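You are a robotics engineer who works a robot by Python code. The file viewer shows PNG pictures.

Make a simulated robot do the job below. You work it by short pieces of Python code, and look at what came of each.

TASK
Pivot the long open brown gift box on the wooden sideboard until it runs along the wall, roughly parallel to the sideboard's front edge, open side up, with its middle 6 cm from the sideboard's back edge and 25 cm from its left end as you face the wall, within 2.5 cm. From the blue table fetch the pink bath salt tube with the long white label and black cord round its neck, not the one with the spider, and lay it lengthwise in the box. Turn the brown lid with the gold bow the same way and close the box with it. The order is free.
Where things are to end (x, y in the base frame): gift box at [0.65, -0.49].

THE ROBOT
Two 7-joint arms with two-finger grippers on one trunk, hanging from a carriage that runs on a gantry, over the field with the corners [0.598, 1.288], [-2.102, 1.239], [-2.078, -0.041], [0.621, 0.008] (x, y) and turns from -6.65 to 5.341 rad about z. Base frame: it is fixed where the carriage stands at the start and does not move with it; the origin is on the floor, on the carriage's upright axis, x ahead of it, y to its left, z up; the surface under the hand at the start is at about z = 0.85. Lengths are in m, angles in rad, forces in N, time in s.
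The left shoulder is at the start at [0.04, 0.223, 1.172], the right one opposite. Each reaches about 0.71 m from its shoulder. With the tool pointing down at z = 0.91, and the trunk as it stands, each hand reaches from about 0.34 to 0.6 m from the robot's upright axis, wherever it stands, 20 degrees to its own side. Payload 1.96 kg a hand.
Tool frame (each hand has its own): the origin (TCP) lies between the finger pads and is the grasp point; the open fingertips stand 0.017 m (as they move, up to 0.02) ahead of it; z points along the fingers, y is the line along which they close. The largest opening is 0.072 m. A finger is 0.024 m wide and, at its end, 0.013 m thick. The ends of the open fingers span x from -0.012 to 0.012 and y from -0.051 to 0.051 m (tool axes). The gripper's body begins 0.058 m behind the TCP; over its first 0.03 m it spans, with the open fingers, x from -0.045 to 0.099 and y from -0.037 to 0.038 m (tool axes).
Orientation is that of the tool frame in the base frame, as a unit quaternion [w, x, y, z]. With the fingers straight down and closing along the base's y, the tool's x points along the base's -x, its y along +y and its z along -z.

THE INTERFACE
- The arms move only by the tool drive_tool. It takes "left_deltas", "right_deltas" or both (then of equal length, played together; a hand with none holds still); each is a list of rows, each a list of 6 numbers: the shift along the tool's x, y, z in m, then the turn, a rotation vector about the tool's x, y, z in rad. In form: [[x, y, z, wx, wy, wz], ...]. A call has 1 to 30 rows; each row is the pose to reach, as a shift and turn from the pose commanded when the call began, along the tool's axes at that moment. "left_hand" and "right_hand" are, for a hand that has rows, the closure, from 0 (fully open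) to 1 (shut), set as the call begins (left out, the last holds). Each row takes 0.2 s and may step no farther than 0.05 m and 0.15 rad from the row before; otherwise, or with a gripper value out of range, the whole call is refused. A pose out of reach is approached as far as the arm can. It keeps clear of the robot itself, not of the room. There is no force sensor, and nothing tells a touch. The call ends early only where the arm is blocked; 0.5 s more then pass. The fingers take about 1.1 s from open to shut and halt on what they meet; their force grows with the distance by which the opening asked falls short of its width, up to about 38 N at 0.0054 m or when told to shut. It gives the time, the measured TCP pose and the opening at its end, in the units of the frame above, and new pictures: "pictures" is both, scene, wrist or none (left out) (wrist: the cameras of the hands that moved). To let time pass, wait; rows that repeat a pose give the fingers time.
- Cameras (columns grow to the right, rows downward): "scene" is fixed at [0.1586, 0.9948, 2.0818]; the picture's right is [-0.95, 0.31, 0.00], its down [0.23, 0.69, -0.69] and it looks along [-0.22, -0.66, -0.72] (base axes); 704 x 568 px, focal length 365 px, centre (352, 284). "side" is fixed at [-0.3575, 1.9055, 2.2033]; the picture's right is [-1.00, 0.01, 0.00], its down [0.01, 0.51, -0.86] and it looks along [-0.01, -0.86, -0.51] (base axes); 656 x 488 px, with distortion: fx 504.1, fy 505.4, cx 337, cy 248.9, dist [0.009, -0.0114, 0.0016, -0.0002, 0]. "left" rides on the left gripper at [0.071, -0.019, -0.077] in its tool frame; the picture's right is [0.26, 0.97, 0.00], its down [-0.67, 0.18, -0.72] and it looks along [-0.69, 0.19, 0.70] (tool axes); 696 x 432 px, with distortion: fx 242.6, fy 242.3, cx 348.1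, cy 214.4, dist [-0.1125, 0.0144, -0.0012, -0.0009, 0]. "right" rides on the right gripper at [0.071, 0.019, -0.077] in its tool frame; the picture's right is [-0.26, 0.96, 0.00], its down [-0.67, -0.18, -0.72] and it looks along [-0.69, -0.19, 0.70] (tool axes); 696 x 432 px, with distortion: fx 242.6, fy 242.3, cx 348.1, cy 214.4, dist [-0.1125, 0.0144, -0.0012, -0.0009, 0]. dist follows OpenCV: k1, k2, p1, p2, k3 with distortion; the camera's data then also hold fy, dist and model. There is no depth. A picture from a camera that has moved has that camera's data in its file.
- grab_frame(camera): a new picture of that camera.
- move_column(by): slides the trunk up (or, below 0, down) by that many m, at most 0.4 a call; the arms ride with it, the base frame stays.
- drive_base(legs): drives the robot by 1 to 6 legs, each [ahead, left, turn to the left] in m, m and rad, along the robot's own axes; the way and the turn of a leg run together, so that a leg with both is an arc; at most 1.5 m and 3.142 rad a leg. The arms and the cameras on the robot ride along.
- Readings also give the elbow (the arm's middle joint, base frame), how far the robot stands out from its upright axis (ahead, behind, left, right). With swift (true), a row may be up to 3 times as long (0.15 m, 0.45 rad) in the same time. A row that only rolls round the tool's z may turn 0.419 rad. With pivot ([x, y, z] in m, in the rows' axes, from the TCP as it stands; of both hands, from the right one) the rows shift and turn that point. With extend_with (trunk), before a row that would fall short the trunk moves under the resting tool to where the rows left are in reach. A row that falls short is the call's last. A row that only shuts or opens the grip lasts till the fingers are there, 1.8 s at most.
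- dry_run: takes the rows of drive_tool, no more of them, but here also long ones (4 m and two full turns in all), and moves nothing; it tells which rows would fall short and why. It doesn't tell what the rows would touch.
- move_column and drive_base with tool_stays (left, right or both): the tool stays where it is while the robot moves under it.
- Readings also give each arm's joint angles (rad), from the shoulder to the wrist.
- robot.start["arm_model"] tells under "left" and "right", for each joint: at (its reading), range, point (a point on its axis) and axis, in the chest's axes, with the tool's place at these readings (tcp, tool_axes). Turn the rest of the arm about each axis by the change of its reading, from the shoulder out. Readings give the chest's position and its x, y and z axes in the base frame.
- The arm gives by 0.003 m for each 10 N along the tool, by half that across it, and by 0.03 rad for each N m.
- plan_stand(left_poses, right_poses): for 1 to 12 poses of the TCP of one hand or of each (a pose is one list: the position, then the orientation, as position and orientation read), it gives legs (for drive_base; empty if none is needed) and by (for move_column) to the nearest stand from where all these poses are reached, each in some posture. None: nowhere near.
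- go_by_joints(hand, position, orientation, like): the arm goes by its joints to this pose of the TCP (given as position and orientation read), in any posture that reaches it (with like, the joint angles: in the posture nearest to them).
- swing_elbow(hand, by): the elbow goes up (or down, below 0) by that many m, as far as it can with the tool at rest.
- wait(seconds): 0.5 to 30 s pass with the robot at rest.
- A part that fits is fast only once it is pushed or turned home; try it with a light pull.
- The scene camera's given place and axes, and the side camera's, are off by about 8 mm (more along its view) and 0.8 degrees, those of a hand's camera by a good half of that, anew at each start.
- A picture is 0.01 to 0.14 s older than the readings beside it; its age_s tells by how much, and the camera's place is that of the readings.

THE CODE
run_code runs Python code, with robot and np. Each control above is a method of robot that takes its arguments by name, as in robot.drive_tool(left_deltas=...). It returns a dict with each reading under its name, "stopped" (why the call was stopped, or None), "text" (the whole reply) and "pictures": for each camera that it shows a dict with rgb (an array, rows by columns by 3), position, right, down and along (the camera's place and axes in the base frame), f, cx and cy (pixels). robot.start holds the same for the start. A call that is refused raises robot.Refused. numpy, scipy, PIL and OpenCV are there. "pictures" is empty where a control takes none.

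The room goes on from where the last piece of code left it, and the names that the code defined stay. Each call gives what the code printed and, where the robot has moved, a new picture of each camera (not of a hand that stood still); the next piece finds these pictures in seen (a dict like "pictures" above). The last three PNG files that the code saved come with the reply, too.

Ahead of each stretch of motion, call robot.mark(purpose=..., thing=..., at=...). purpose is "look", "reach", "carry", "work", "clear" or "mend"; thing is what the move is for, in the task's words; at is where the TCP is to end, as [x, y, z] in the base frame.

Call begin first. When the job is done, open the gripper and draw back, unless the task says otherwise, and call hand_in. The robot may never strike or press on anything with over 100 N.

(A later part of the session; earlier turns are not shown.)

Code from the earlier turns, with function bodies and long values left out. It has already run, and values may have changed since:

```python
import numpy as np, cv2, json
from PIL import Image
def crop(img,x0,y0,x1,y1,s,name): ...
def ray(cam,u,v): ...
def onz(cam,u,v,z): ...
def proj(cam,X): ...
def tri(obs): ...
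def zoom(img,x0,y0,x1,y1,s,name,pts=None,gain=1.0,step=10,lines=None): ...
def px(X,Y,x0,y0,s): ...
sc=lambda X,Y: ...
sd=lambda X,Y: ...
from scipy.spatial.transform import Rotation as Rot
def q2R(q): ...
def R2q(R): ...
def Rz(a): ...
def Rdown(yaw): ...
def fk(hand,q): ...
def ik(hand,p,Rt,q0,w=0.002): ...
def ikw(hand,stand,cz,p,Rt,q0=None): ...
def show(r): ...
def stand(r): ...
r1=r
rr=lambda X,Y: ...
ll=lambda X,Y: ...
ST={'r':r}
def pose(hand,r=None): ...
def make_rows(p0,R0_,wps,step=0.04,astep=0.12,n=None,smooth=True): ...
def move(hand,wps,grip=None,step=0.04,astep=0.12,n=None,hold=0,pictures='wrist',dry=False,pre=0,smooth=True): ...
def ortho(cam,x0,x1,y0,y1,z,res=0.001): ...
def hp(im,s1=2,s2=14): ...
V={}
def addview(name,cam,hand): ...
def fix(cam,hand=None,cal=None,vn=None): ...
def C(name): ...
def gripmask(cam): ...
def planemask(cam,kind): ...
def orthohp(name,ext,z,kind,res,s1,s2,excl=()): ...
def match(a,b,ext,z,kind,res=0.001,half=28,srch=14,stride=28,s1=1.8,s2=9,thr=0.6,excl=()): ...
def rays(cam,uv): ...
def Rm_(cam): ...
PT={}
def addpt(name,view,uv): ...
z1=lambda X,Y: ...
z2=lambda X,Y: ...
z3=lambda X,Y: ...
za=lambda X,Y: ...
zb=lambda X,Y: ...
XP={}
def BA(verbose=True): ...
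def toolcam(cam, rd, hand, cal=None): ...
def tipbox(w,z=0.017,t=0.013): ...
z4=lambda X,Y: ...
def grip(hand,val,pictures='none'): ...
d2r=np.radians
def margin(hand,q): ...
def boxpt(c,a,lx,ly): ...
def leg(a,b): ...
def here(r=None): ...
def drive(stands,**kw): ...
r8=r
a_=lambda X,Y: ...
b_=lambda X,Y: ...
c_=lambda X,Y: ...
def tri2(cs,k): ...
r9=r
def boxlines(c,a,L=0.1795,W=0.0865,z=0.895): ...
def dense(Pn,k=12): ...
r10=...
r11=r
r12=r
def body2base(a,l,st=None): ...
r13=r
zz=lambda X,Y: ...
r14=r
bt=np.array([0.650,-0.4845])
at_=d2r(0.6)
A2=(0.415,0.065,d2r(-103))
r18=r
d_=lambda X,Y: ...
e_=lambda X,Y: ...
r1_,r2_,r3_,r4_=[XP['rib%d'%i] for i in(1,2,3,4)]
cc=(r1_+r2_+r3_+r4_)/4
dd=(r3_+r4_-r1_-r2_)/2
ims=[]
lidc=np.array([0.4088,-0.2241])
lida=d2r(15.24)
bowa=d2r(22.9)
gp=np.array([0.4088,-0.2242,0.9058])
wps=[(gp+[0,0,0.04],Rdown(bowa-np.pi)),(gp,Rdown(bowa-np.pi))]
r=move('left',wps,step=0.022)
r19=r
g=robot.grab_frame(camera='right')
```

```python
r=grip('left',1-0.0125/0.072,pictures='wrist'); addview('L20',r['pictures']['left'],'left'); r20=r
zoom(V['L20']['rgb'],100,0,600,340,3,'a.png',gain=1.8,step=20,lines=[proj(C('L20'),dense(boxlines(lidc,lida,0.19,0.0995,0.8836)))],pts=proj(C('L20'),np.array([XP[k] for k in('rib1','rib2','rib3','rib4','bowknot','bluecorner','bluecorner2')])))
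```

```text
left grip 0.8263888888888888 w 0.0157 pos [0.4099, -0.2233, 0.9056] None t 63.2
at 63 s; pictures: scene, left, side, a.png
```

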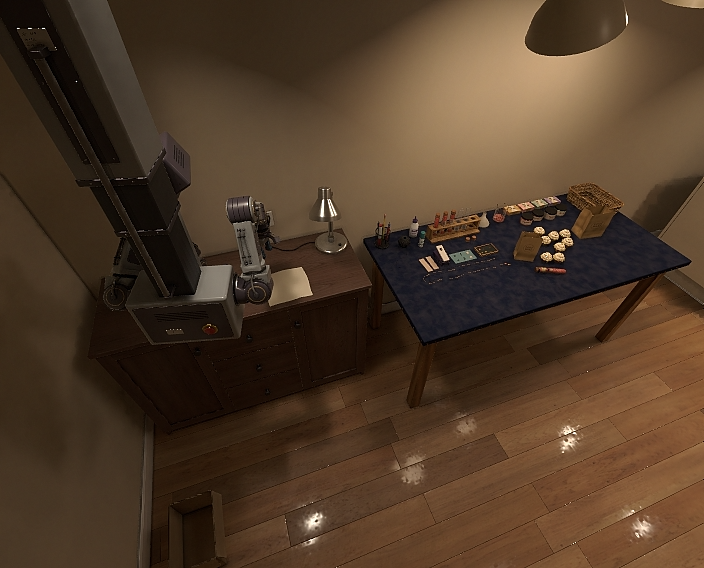

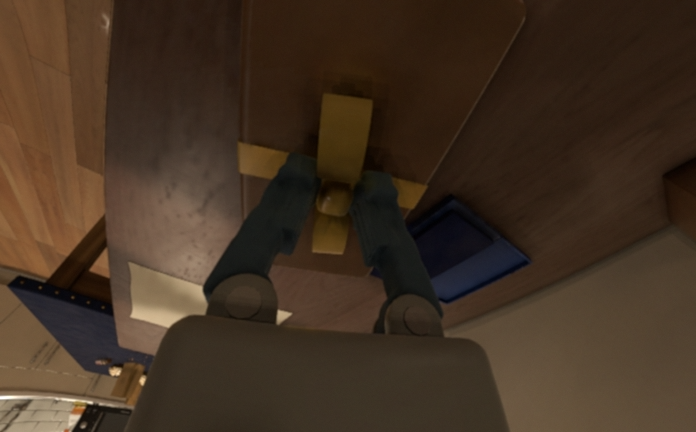

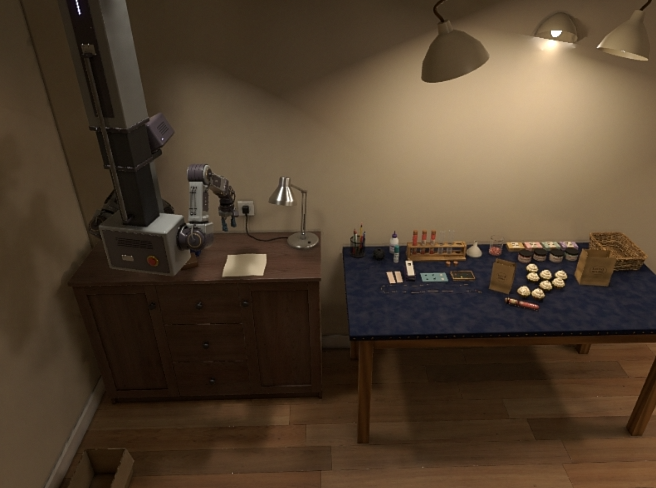

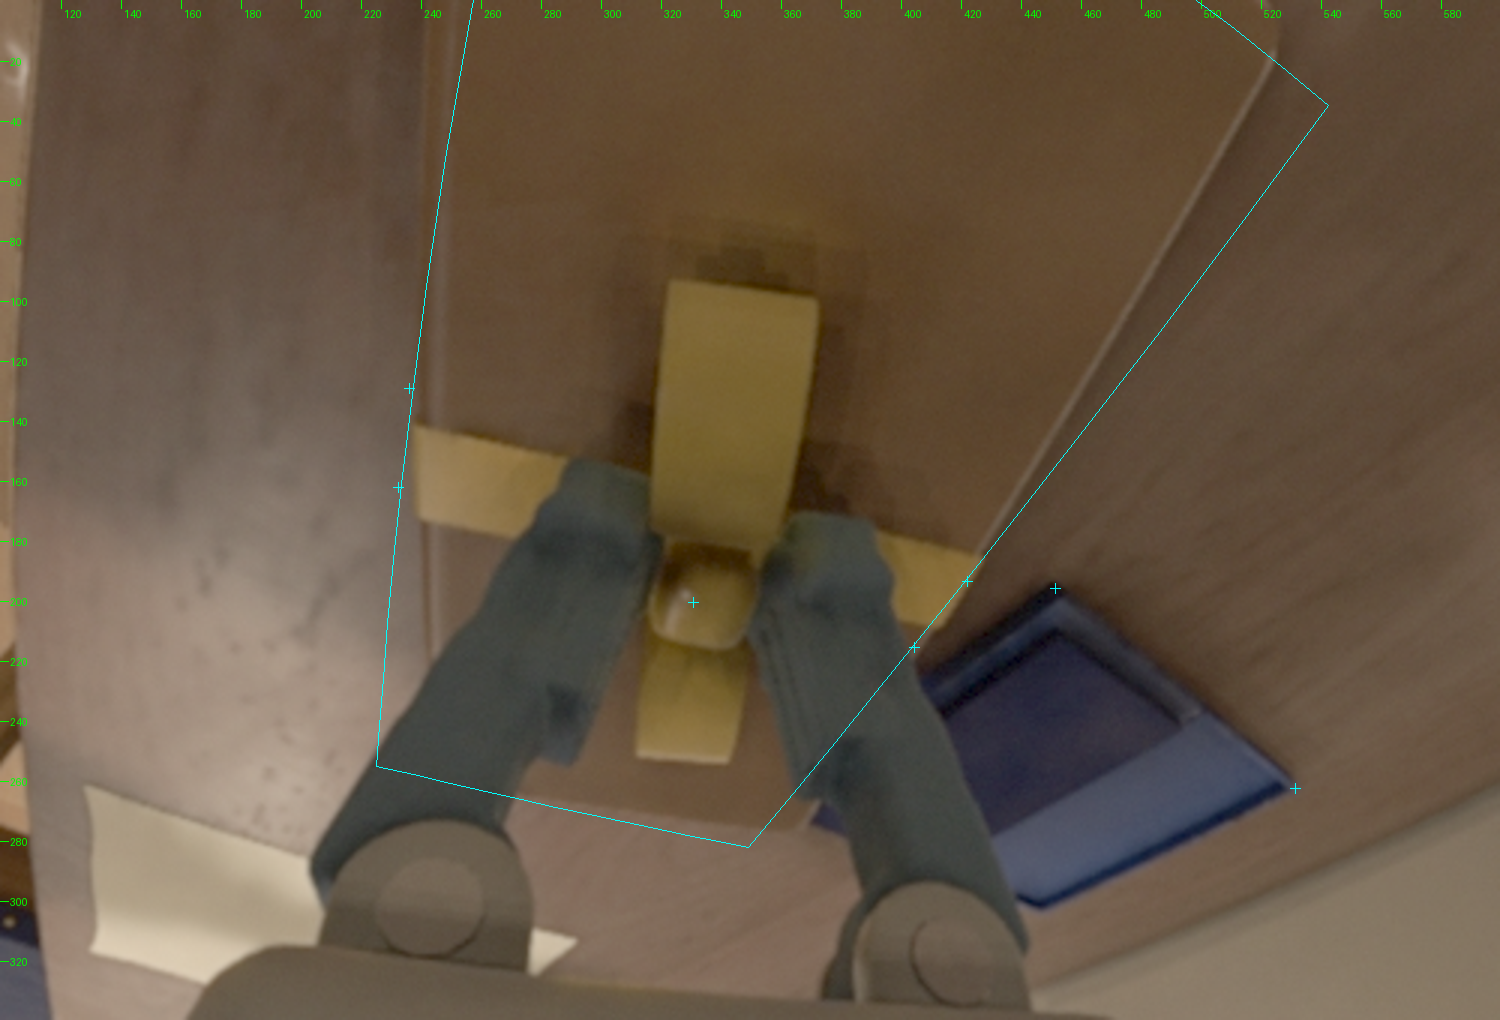

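```python
p,Rt=pose('left')
robot.mark(purpose='carry',thing='brown lid with the gold bow',at=[0.65,-0.485,0.92])
yl=d2r(0.6)-np.pi
wps=[(p+[0.002,0,0.03],Rdown(bowa-np.pi-d2r(0.5))),(np.array([0.50,-0.285,0.975]),Rdown(d2r(14)-np.pi)),(np.array([0.638,-0.405,0.972]),Rdown(yl))]
move('left',wps,dry=True)
r=move('left',wps,step=0.028,astep=0.08)
print(r['left_elbow'],r['stands out'])
addview('L21',r['pictures']['left'],'left'); r21=r
zoom(V['L21']['rgb'],196,0,696,340,3,'a.png',gain=1.8,step=20,lines=[proj(C('L21'),dense(boxlines(bt,at_,0.182,0.09)))])
g=robot.grab_frame(camera='right'); addview('R21',g['pictures']['right'],'right')
zoom(V['R21']['rgb'],380,220,560,360,7,'b.png',gain=2.0,step=20)
```

```text
every row is in reach
left 14 rows; stopped None pos [ 0.6368 -0.4051  0.9707] err [-0.0012 -0.0001 -0.0013] rot err [-0.      0.008  -0.0065] w 0.0157 q [2.436, 0.305, -0.052, 1.763, 0.229, -0.628, -1.721] t 66.5
left joints allow a turn about the tool's z of [1.92, -5.236]
[0.6615, -0.2175, 1.3446] [0.453, 0.094, 0.417, 0.286]
at 67 s; pictures: scene, left, side, a.png, b.png
```

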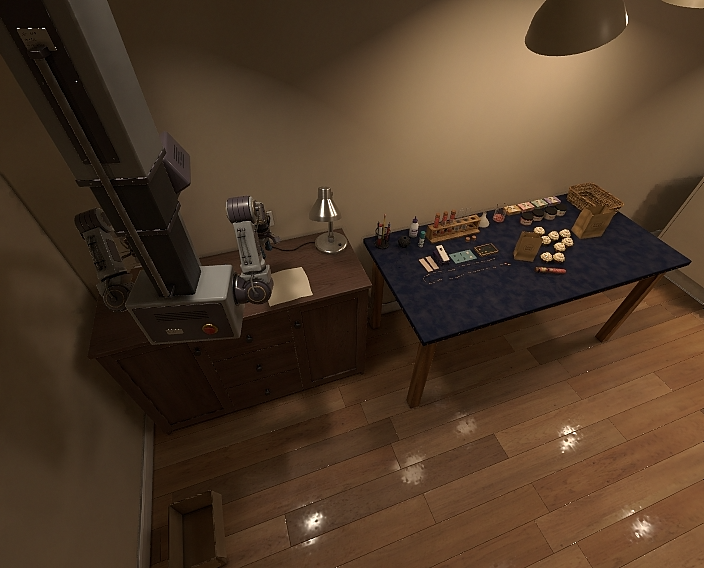

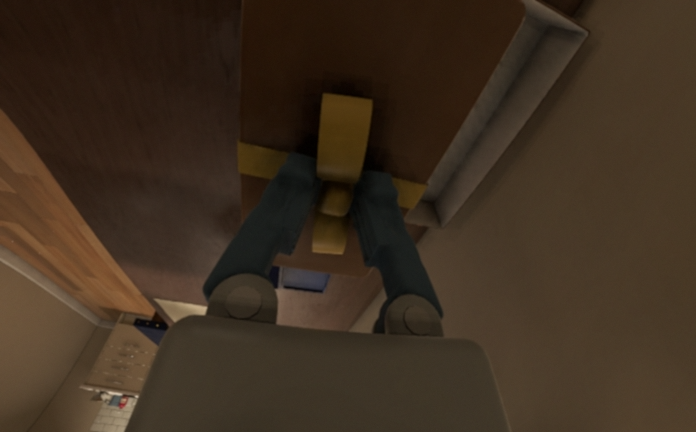

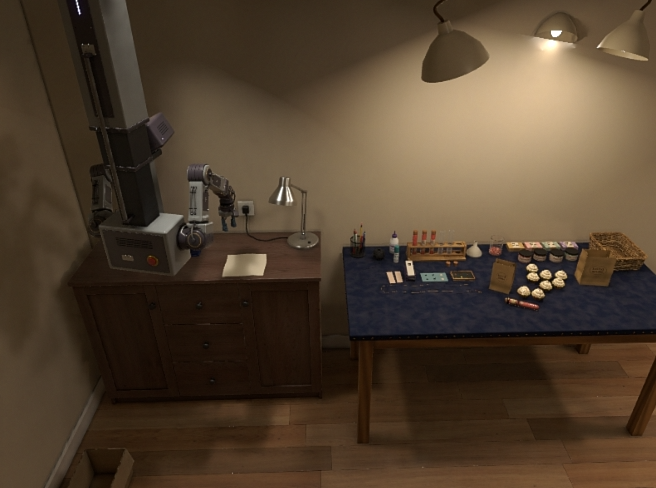

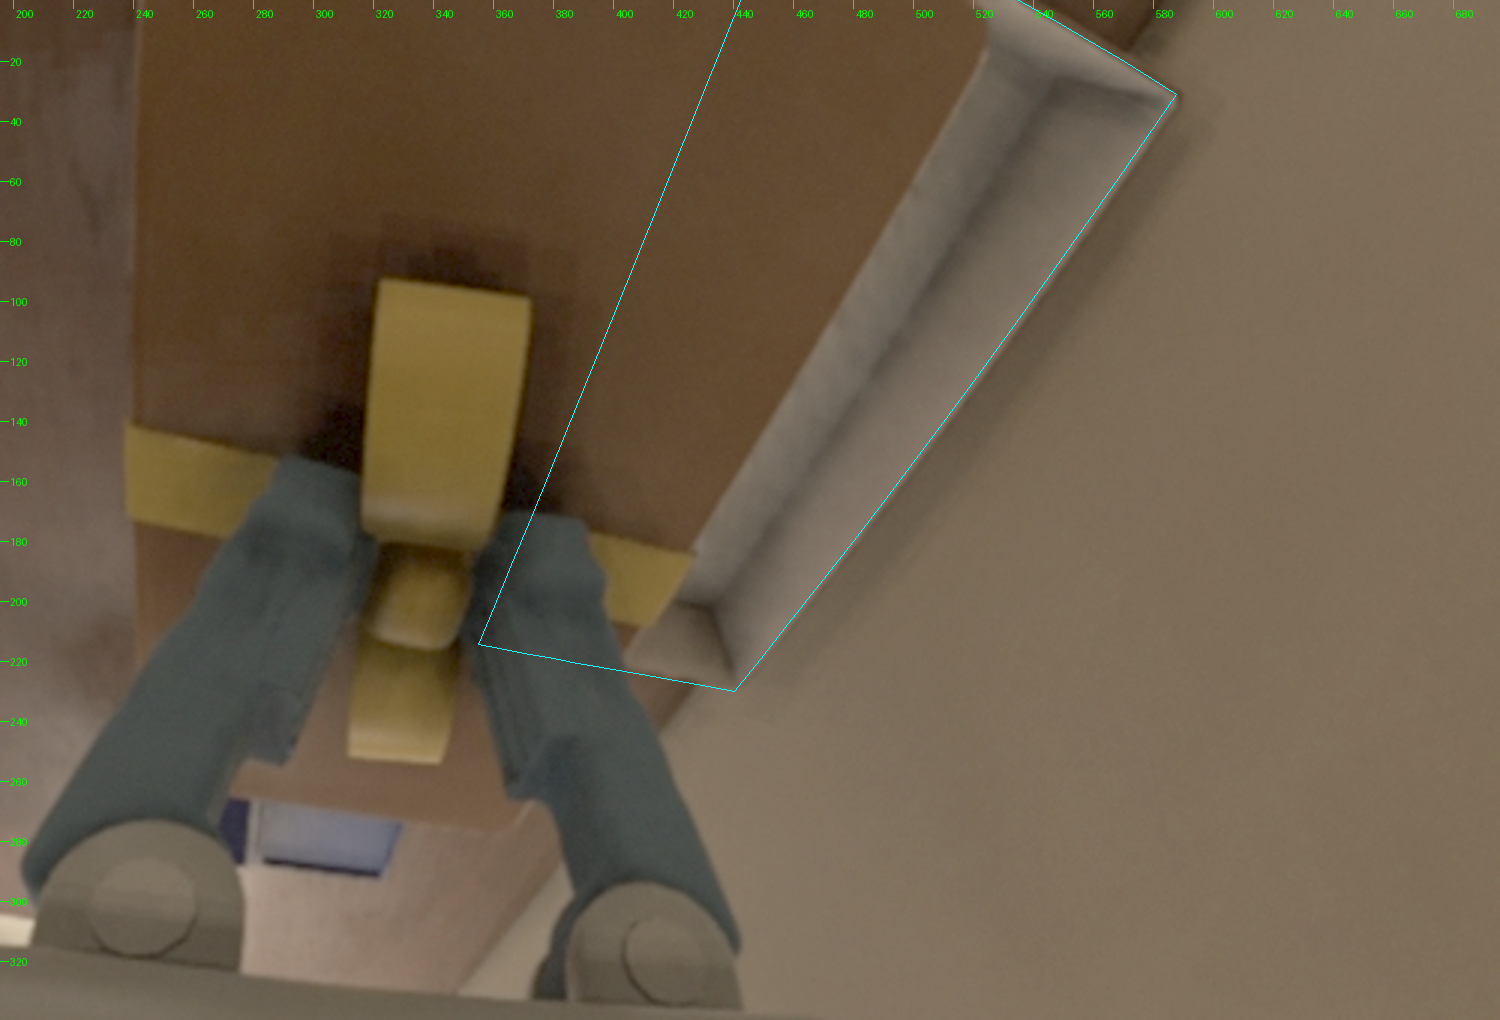

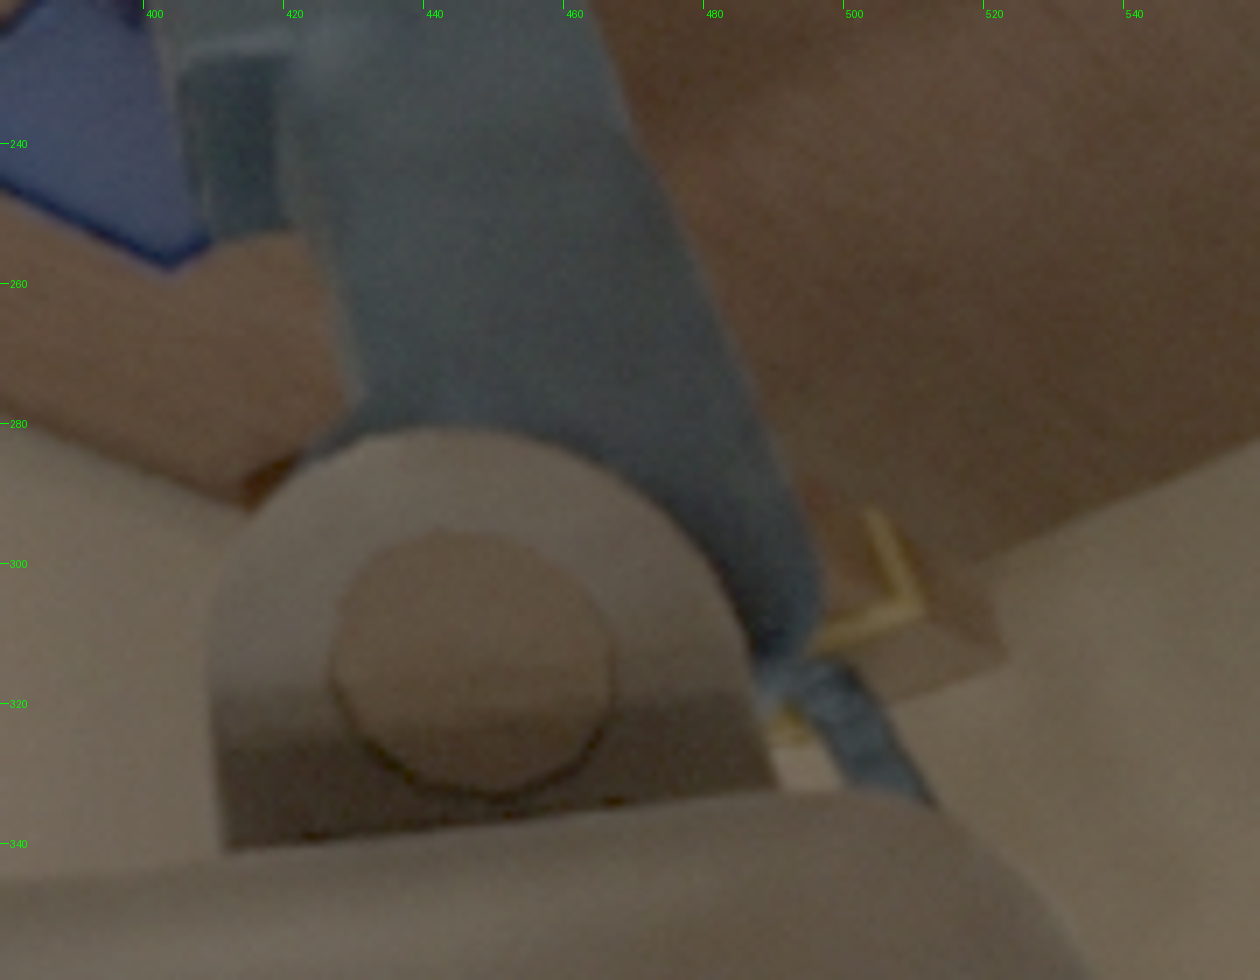

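```python
def orthoF(cam,c,a,z,hx,hy,res):
    xs=np.arange(-hx,hx+1e-9,res); ys=np.arange(hy,-hy-1e-9,-res); X,Y=np.meshgrid(xs,ys)
    Pw=np.c_[X.ravel(),Y.ravel(),np.zeros(X.size)]@Rz(a).T+[c[0],c[1],z]
    cc=(Pw-cam['position'])@Rm_(cam); ok=(cc[:,2]>0.01)&((cc[:,0]**2+cc[:,1]**2)/cc[:,2]**2<6)
    uv=proj(cam,Pw).astype(np.float32); uv[~ok]=-100
    return cv2.remap(cam['rgb'],uv[:,0].reshape(X.shape),uv[:,1].reshape(X.shape),cv2.INTER_CUBIC)
def sheet(views,c,a,z,L,W,name,hx=0.105,hy=0.06,res=0.00028,cols=2,cams=None):
    ims=[]
    for i,v in enumerate(views):
        im=orthoF(cams[i] if cams else C(v),c,a,z,hx,hy,res).astype(float); im=(255*np.clip(im/np.percentile(im,99.5),0,1)**0.7).astype(np.uint8).copy()
        X=lambda x:int(round((x+hx)/res)); Y=lambda y:int(round((hy-y)/res))
        for x in np.arange(-0.08,0.081,0.02):
            for s in(1,-1): cv2.line(im,(X(x)-4,Y(s*W/2)),(X(x)+4,Y(s*W/2)),(0,255,255),1)
        for y in np.arange(-0.04,0.041,0.02):
            for s in(1,-1): cv2.line(im,(X(s*L/2),Y(y)-4),(X(s*L/2),Y(y)+4),(0,255,255),1)
        cv2.putText(im,v,(300,200),0,1,(0,255,0),2); ims.append(im)
    while len(ims)%cols: ims.append(ims[0]*0)
    Image.fromarray(np.vstack([np.hstack(ims[i:i+cols]) for i in range(0,len(ims),cols)])).save(name)
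sheet(['L12','L13','L21','R16','R15','R17'],bt,at_,0.8945,0.182,0.09,'a.png')
sheet(['L9','L10','L8','R0'],(0.8062,-0.3045),d2r(55.5),0.8945,0.182,0.09,'b.png')
```

```text
at 67 s; pictures: a.png, b.png
```

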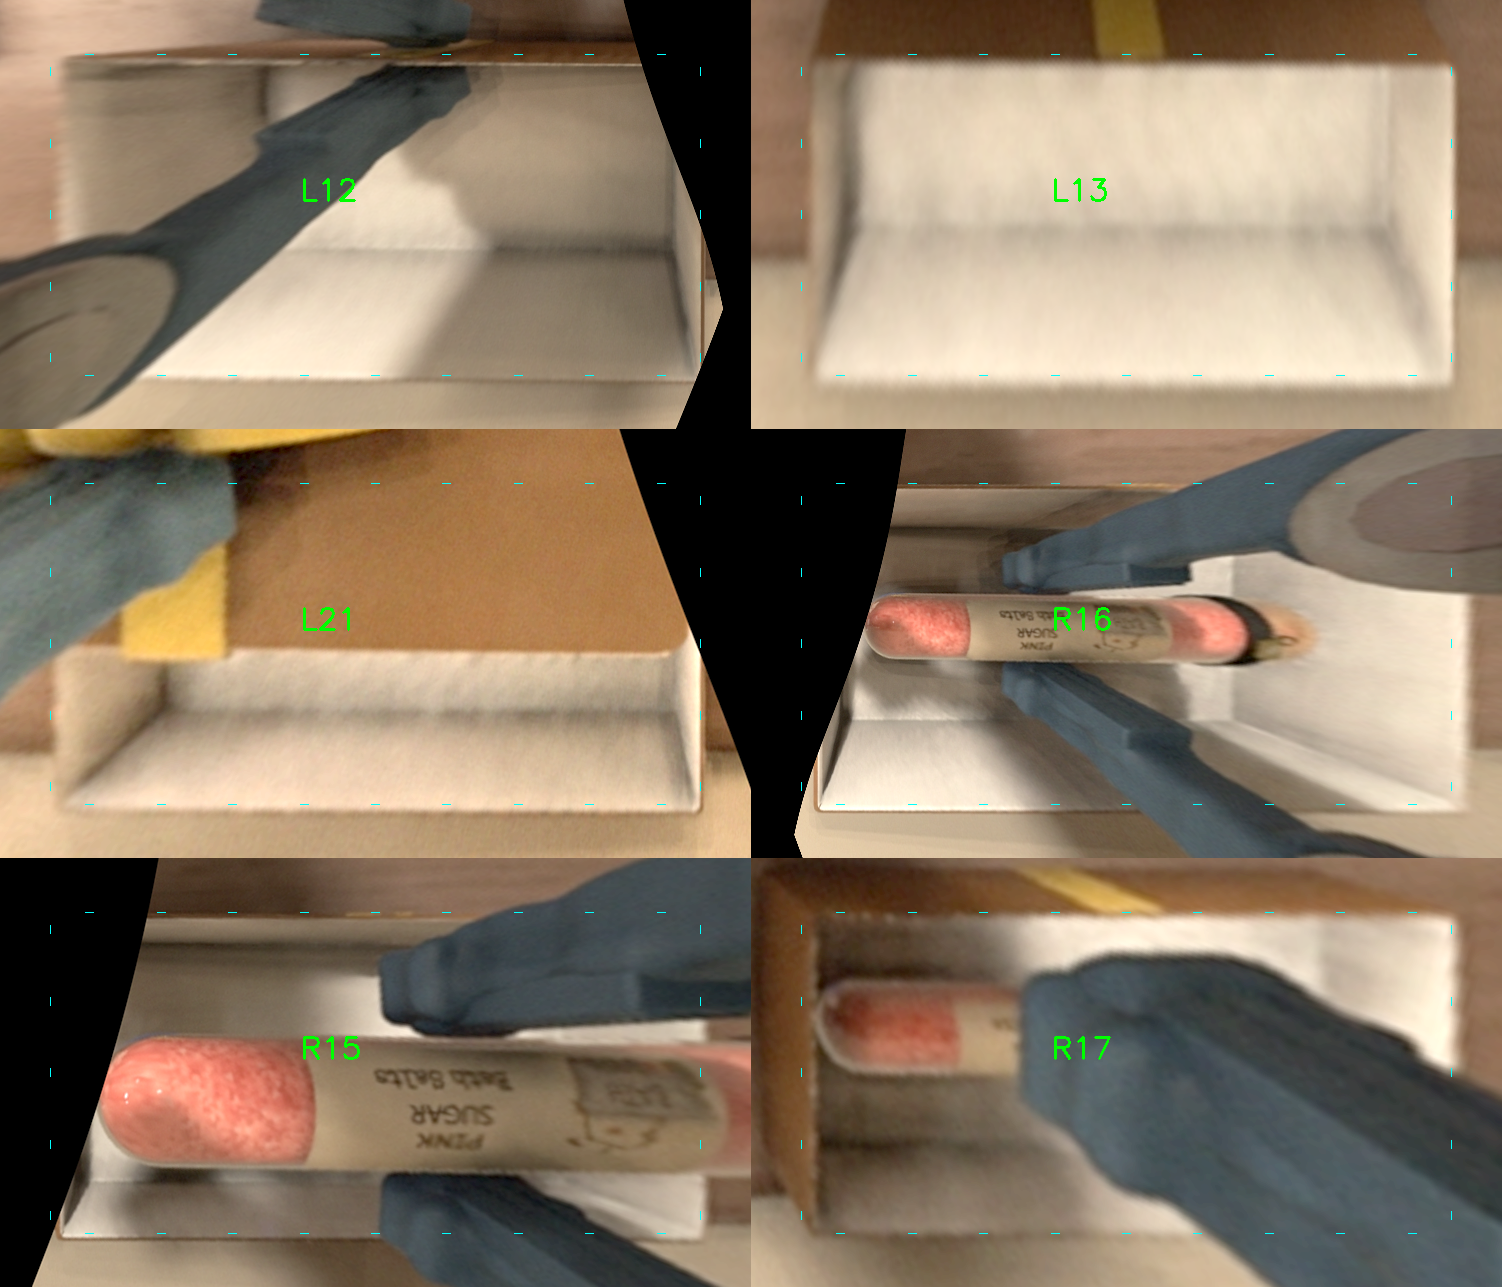

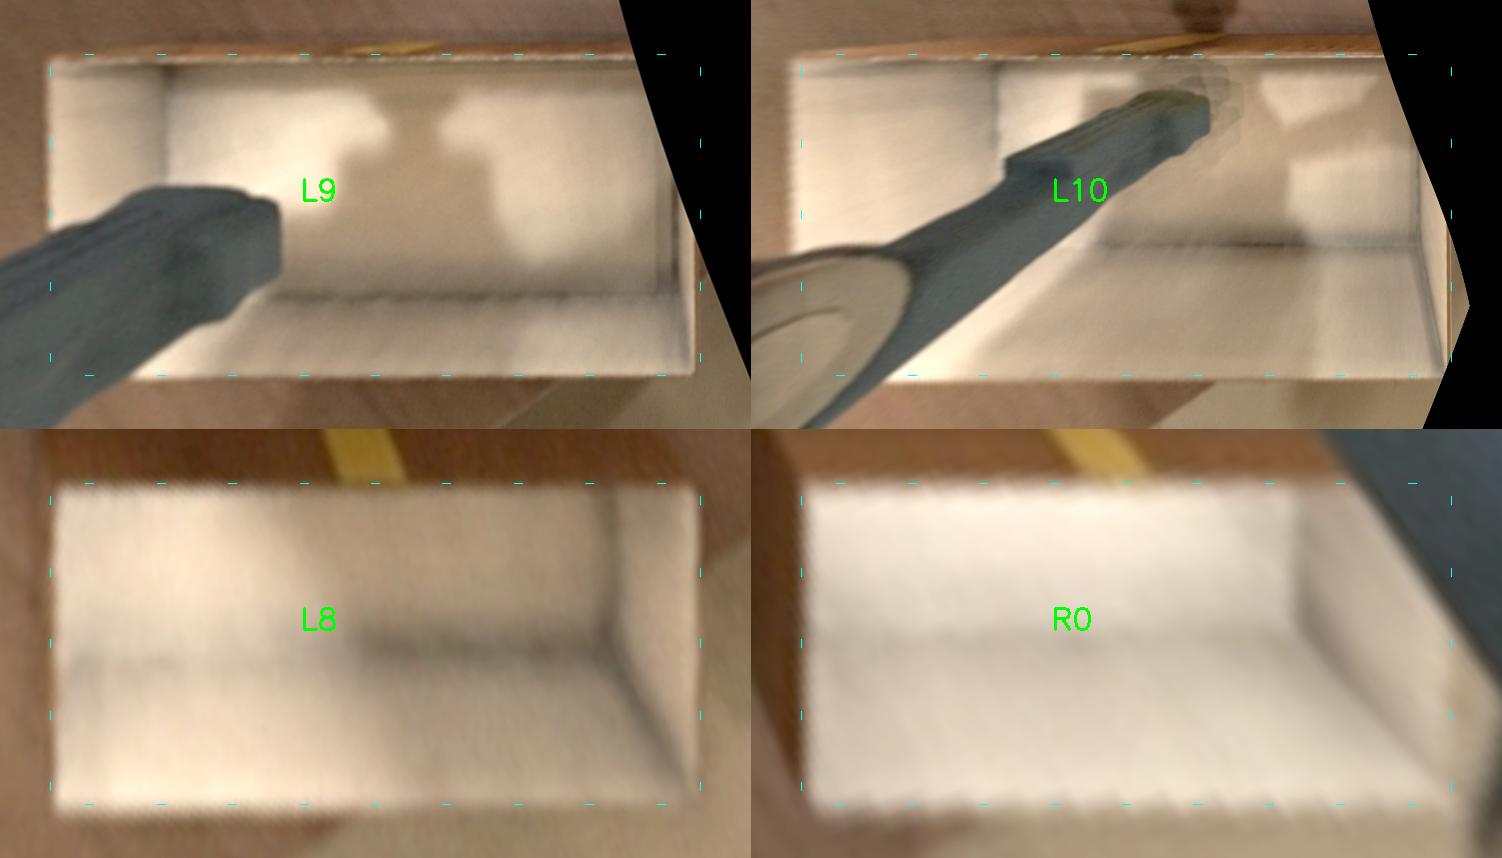

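```python
rds={'L0':robot.start,'L1':r1,'L8':r8,'L9':r9,'L10':r10,'L11':r11,'L12':r12,'L13':r13,'L14':r14,'L18':r18,'L19':r19,'L20':r20,'L21':r21}
tcs={v:toolcam(V[v],rd,'left') for v,rd in rds.items()}
pp=np.array([t['position'] for t in tcs.values()]); print(pp,pp.mean(0),pp.std(0))
Rmean=Rot.from_matrix([Rm_(t) for t in tcs.values()]).mean()
print([ (Rot.from_matrix(Rm_(t))*Rmean.inv()).as_rotvec().round(4).tolist() for t in tcs.values()])
def camT(v):
    c=dict(V[v]); M=Rmean.as_matrix(); c.update(position=pp.mean(0),right=M[:,0],down=M[:,1],along=M[:,2]); return c
def camU(v):
    # upright hand frame: x = tool x, y = -tool y, z = -tool z
    c=camT(v); F=np.diag([1.,-1,-1])
    for k in('position','right','down','along'): c[k]=F@c[k]
    return c
sheet(['L21','L20'],(0,0),0,-0.022,0.188,0.098,'a.png',res=0.00016,cols=1,cams=[camU('L21'),camU('L20')])
sheet(['L19','L18','R8','L13','R0','L8'],lidc,lida,0.8836,0.188,0.098,'b.png')
zoom(V['L21']['rgb'],225,125,445,225,7,'c.png',gain=1.8)
```

```text
[[ 0.0724 -0.0141 -0.0809]
 [ 0.0723 -0.0137 -0.0821]
 [ 0.0717 -0.0146 -0.0816]
 [ 0.0712 -0.0138 -0.0814]
 [ 0.0725 -0.0148 -0.0824]
 [ 0.0725 -0.0148 -0.0823]
 [ 0.0735 -0.0129 -0.0807]
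 [ 0.0737 -0.0133 -0.0807]
 [ 0.073  -0.0132 -0.0816]
 [ 0.0743 -0.0133 -0.0817]
 [ 0.073  -0.0126 -0.0809]
 [ 0.074  -0.0118 -0.081 ]
 [ 0.0745 -0.0143 -0.0815]] [ 0.073  -0.0136 -0.0814] [0.001  0.0009 0.0005]
[[-0.0003, 0.0009, 0.0009], [0.0005, -0.0031, -0.0018], [0.0014, 0.0021, -0.0011], [-0.0013, -0.0018, -0.0021], [-0.0001, -0.0001, 0.0039], [-0.0001, -0.0001, 0.004], [0.0017, 0.0011, 0.0016], [0.0011, 0.0011, -0.0009], [-0.0031, -0.0003, -0.0028], [-0.0009, 0.0039, 0.001], [0.0005, 0.0, -0.0009], [0.0015, 0.0004, 0.0017], [-0.0008, -0.004, -0.0036]]
at 67 s; pictures: a.png, b.png, c.png
```

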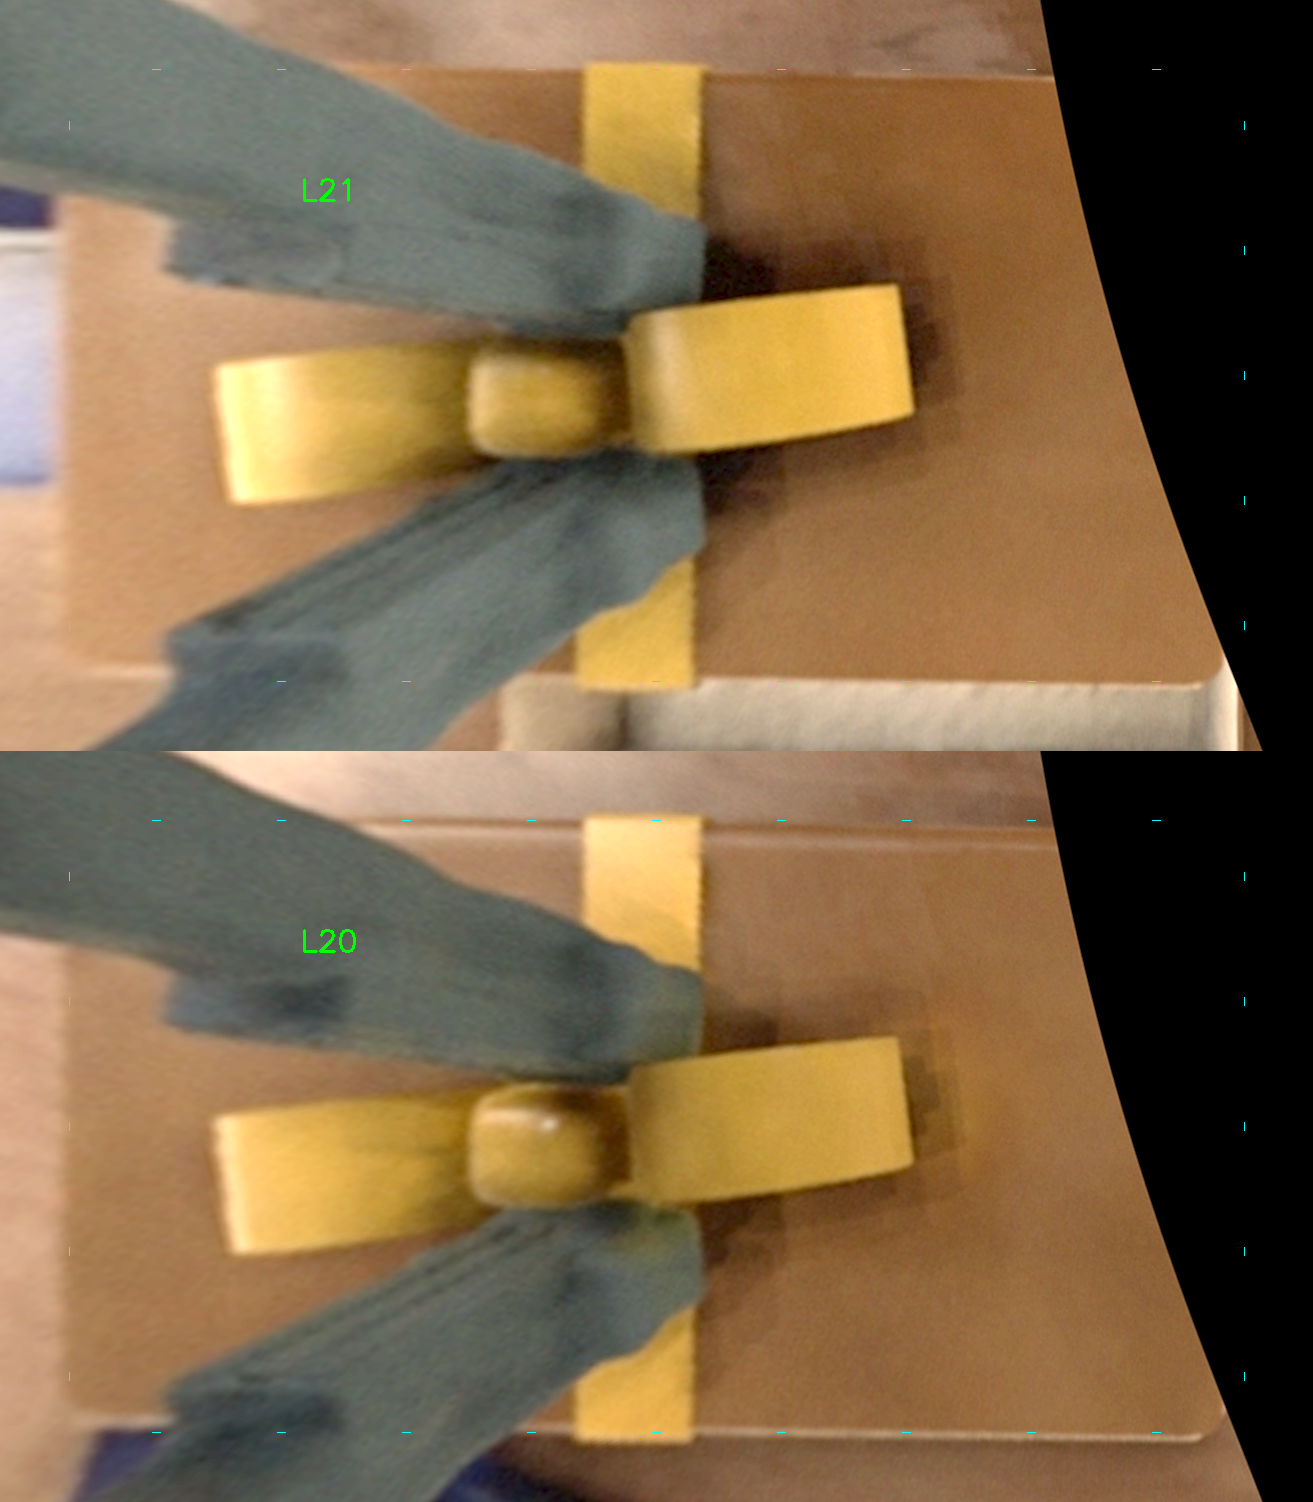

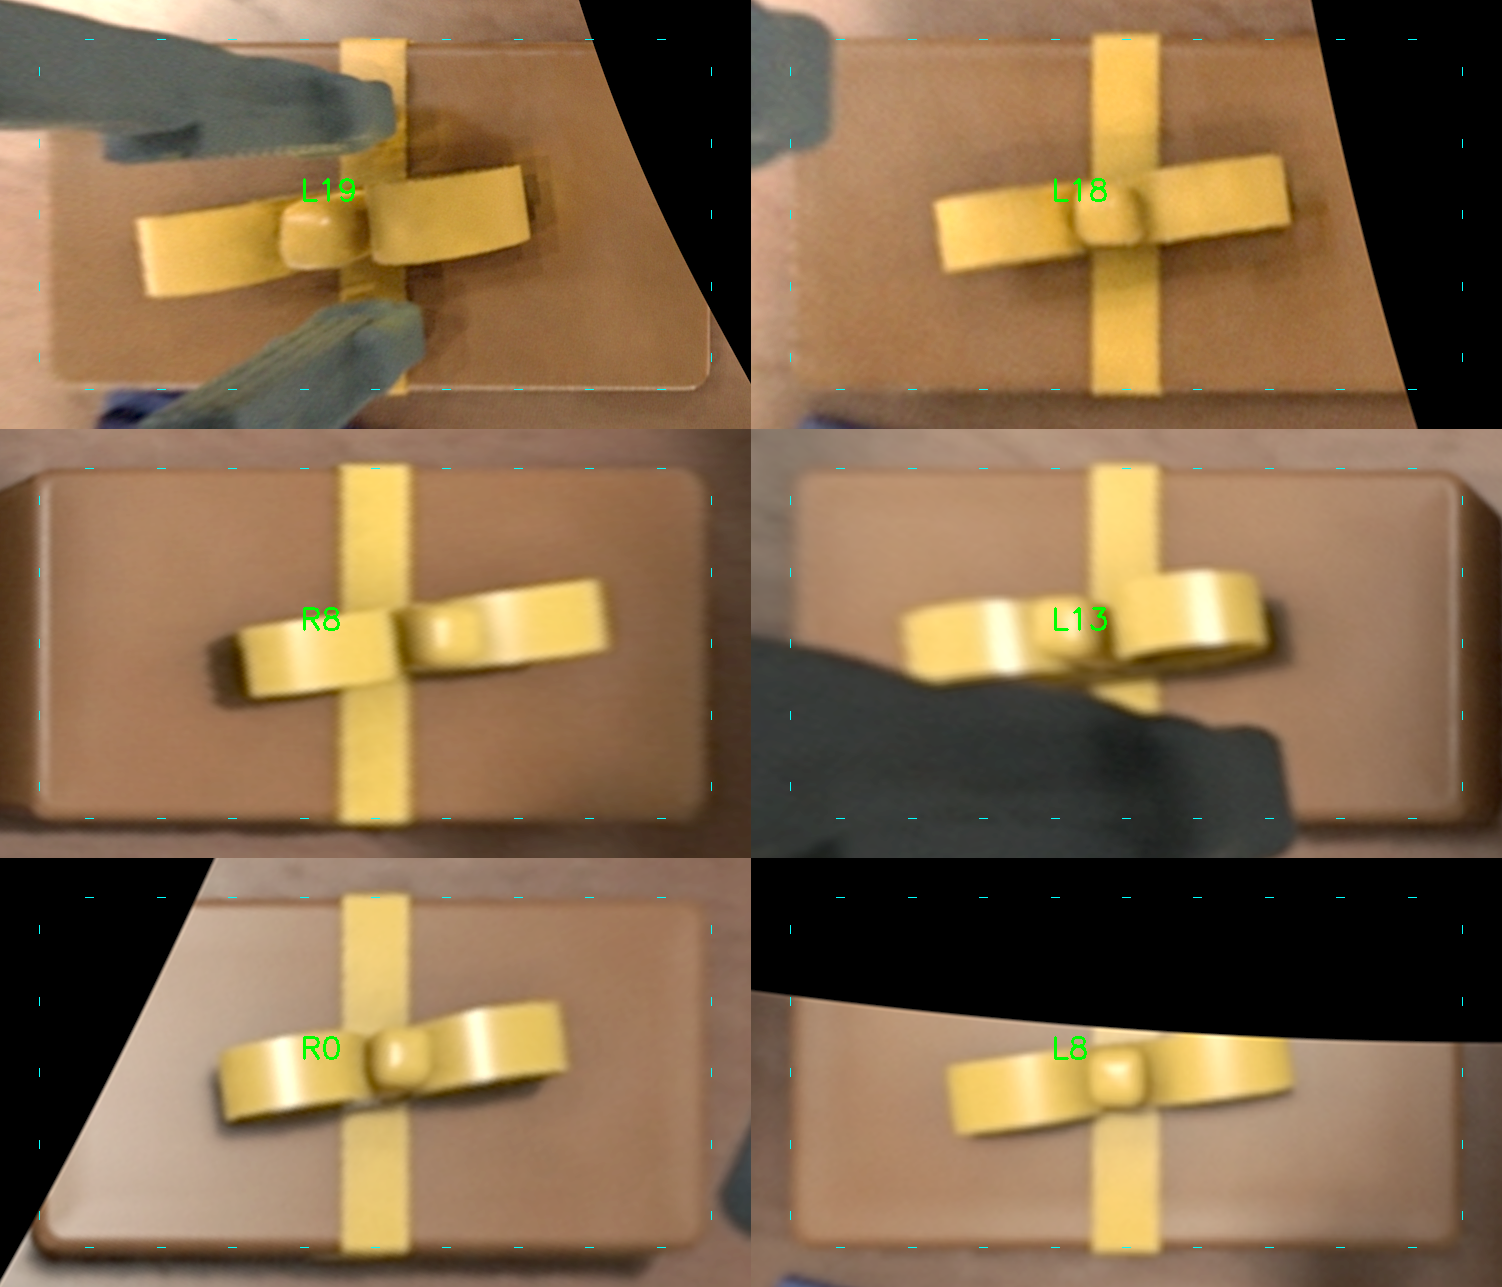

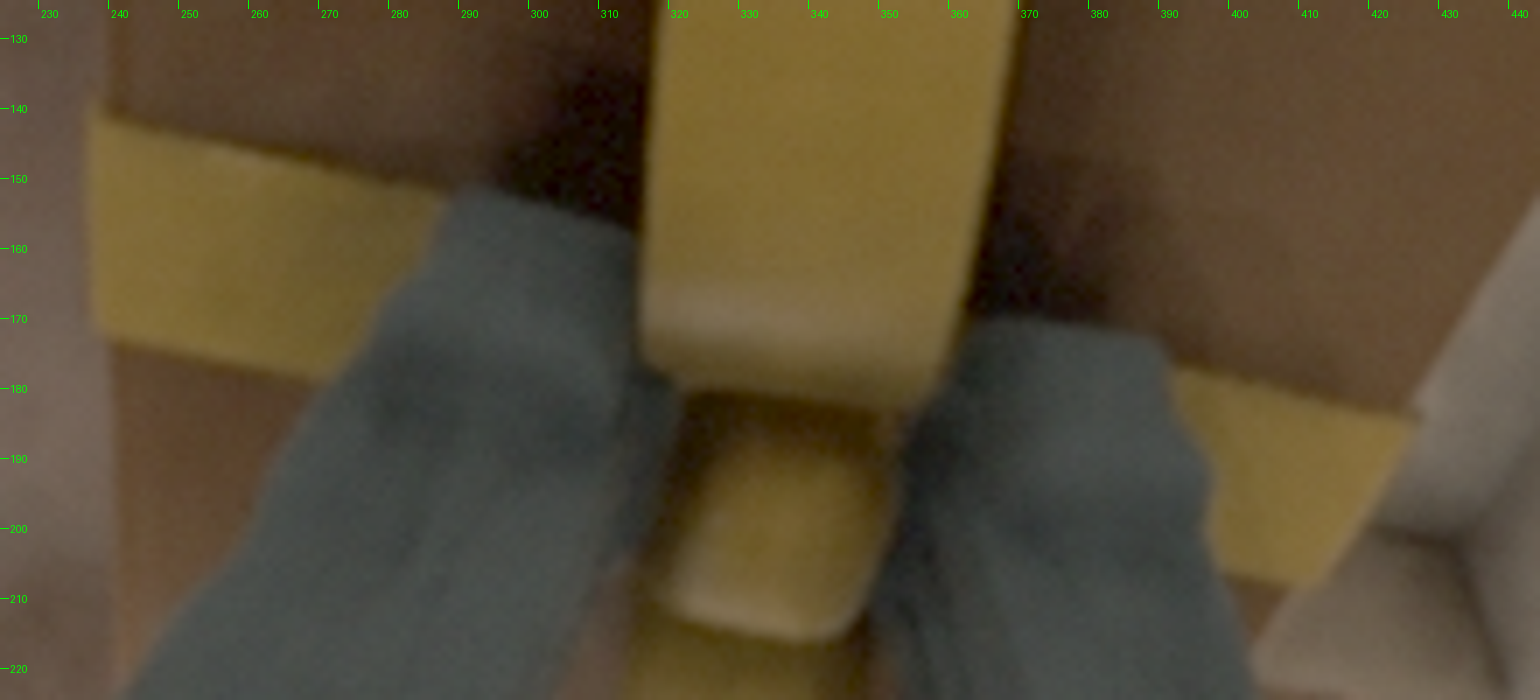

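```python
def Tm(p,R): M=np.eye(4); M[:3,:3]=R; M[:3,3]=p; return M
def camM(cam): c=fix(cam,'left'); return Tm(c['position'],Rm_(c))
cu=camU('L21')
ribU=np.array([[(X-656.25)*0.00016,(375-Y)*0.00016,-0.022] for X,Y in[(584,63),(703,64),(694,689),(576,688)]])
edgeU=np.array([[(X-656.25)*0.00016,(375-Y)*0.00016,-0.022] for X,Y in[(360,67),(1050,78),(100,673),(1190,688)]])
ribpx=proj(cu,ribU); edgepx=proj(cu,edgeU)
c20=fix(V['L20'])
for z in(0.883,0.8836,0.8842):
    Q=np.array([onz(c20,*uv,z) for uv in ribpx]); E=np.array([onz(c20,*uv,z) for uv in edgepx])
    print(z,Q.mean(0),np.linalg.norm(Q[:2].mean(0)-Q[2:].mean(0)),np.degrees(np.arctan2(*(E[1]-E[0])[1::-1])),np.degrees(np.arctan2(*(E[3]-E[2])[1::-1])),np.degrees(np.arctan2(*(Q[:2].mean(0)-Q[2:].mean(0))[1::-1]))-90)
z=0.8836
Q=np.array([onz(c20,*uv,z) for uv in ribpx]); E=np.array([onz(c20,*uv,z) for uv in edgepx])
ya=(np.arctan2(*(E[1]-E[0])[1::-1])+np.arctan2(*(E[3]-E[2])[1::-1]))/2
LID_CAM=np.linalg.inv(camM(V['L20']))@Tm(Q.mean(0),Rz(ya))
CAM_TOOL=Tm(pp.mean(0),Rmean.as_matrix())
def lidpose(cam): return camM(cam)@LID_CAM
def toolpose(cam): return camM(cam)@np.linalg.inv(CAM_TOOL)
BOXC=np.array([0.6520,-0.4865]); BOXA=d2r(0.4)
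def lidrep(cam):
    M=lidpose(cam); print('lid top centre',M[:3,3],'off box',(M[:2,3]-BOXC).round(4),'rot vs box (deg)',np.degrees(Rot.from_matrix(M[:3,:3]@Rz(BOXA).T).as_rotvec()).round(2)); return M
def tool_for_lid(z,dxy=(0,0)):
    M=Tm(np.r_[BOXC+dxy,z],Rz(BOXA))@np.linalg.inv(LID_CAM)@np.linalg.inv(CAM_TOOL); return M[:3,3],M[:3,:3]
def move_c(cam,wps,grip=None,step=0.02,astep=0.08,n=None,hold=0,pre=0):
    M=toolpose(cam); rows=make_rows(M[:3,3],M[:3,:3],wps,step,astep,n); rows=[[0]*6]*pre+rows.tolist()+[rows[-1].tolist()]*hold
    kw={} if grip is None else {'left_hand':float(grip)}
    r=robot.drive_tool(left_deltas=rows,pictures='wrist',**kw); ST['r']=r
    c=r['pictures']['left']; M=toolpose(c)
    print(len(rows),'rows',r['stopped'],'read',r['left_position'],'cam-tool',M[:3,3],'err',(M[:3,3]-wps[-1][0]).round(4),Rot.from_matrix(M[:3,:3]@wps[-1][1].T).as_rotvec().round(4),'w',r['left_width'],'t',r['time'],{k:r[k] for k in r if k not in robot.start})
    return r
lidrep(V['L21'])
pH,RH=tool_for_lid(0.933); print(pH,R2q(RH))
r=move_c(V['L21'],[(pH+[-0.003,0.018,0.010],RH),(pH,RH)],step=0.02)
addview('L22',r['pictures']['left'],'left'); r22=r
lidrep(V['L22']); print(r['stands out'])
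zoom(V['L22']['rgb'],196,0,696,340,3,'a.png',gain=1.8,step=20,lines=[proj(C('L22'),dense(boxlines(BOXC,BOXA,0.181,0.09)))],pts=ribpx)
```

```text
0.883 [ 0.4092 -0.2256  0.883 ] 0.10010792812648 22.24615672488824 21.82350689039855 22.17571284626716
0.8836 [ 0.4095 -0.2253  0.8836] 0.09953201773056025 22.246156724888234 21.823506890398548 22.17571284626716
0.8842 [ 0.4099 -0.2251  0.8842] 0.09895610733464069 22.246156724888234 21.82350689039854 22.17571284626716
lid top centre [ 0.6355 -0.4049  0.9496] off box [-0.0165  0.0816] rot vs box (deg) [-0.04  1.27 -0.9 ]
[ 0.6541 -0.4863  0.9545] [0.00018931977299499285, 0.9999192204075699, 0.011649018904530873, 0.005081060529351283]
7 rows None read [0.6539, -0.4885, 0.9523] cam-tool [ 0.6537 -0.4878  0.9533] err [-0.0004 -0.0015 -0.0012] [-0.001  -0.0044 -0.0038] w 0.0157 t 68.4 {"left joints allow a turn about the tool's z of": [2.443, -5.585]}
lid top centre [ 0.6517 -0.488   0.9318] off box [-0.0003 -0.0015] rot vs box (deg) [-0.06 -0.25 -0.22]
[0.532, 0.094, 0.447, 0.286]
at 68 s; pictures: scene, left, side, a.png
```

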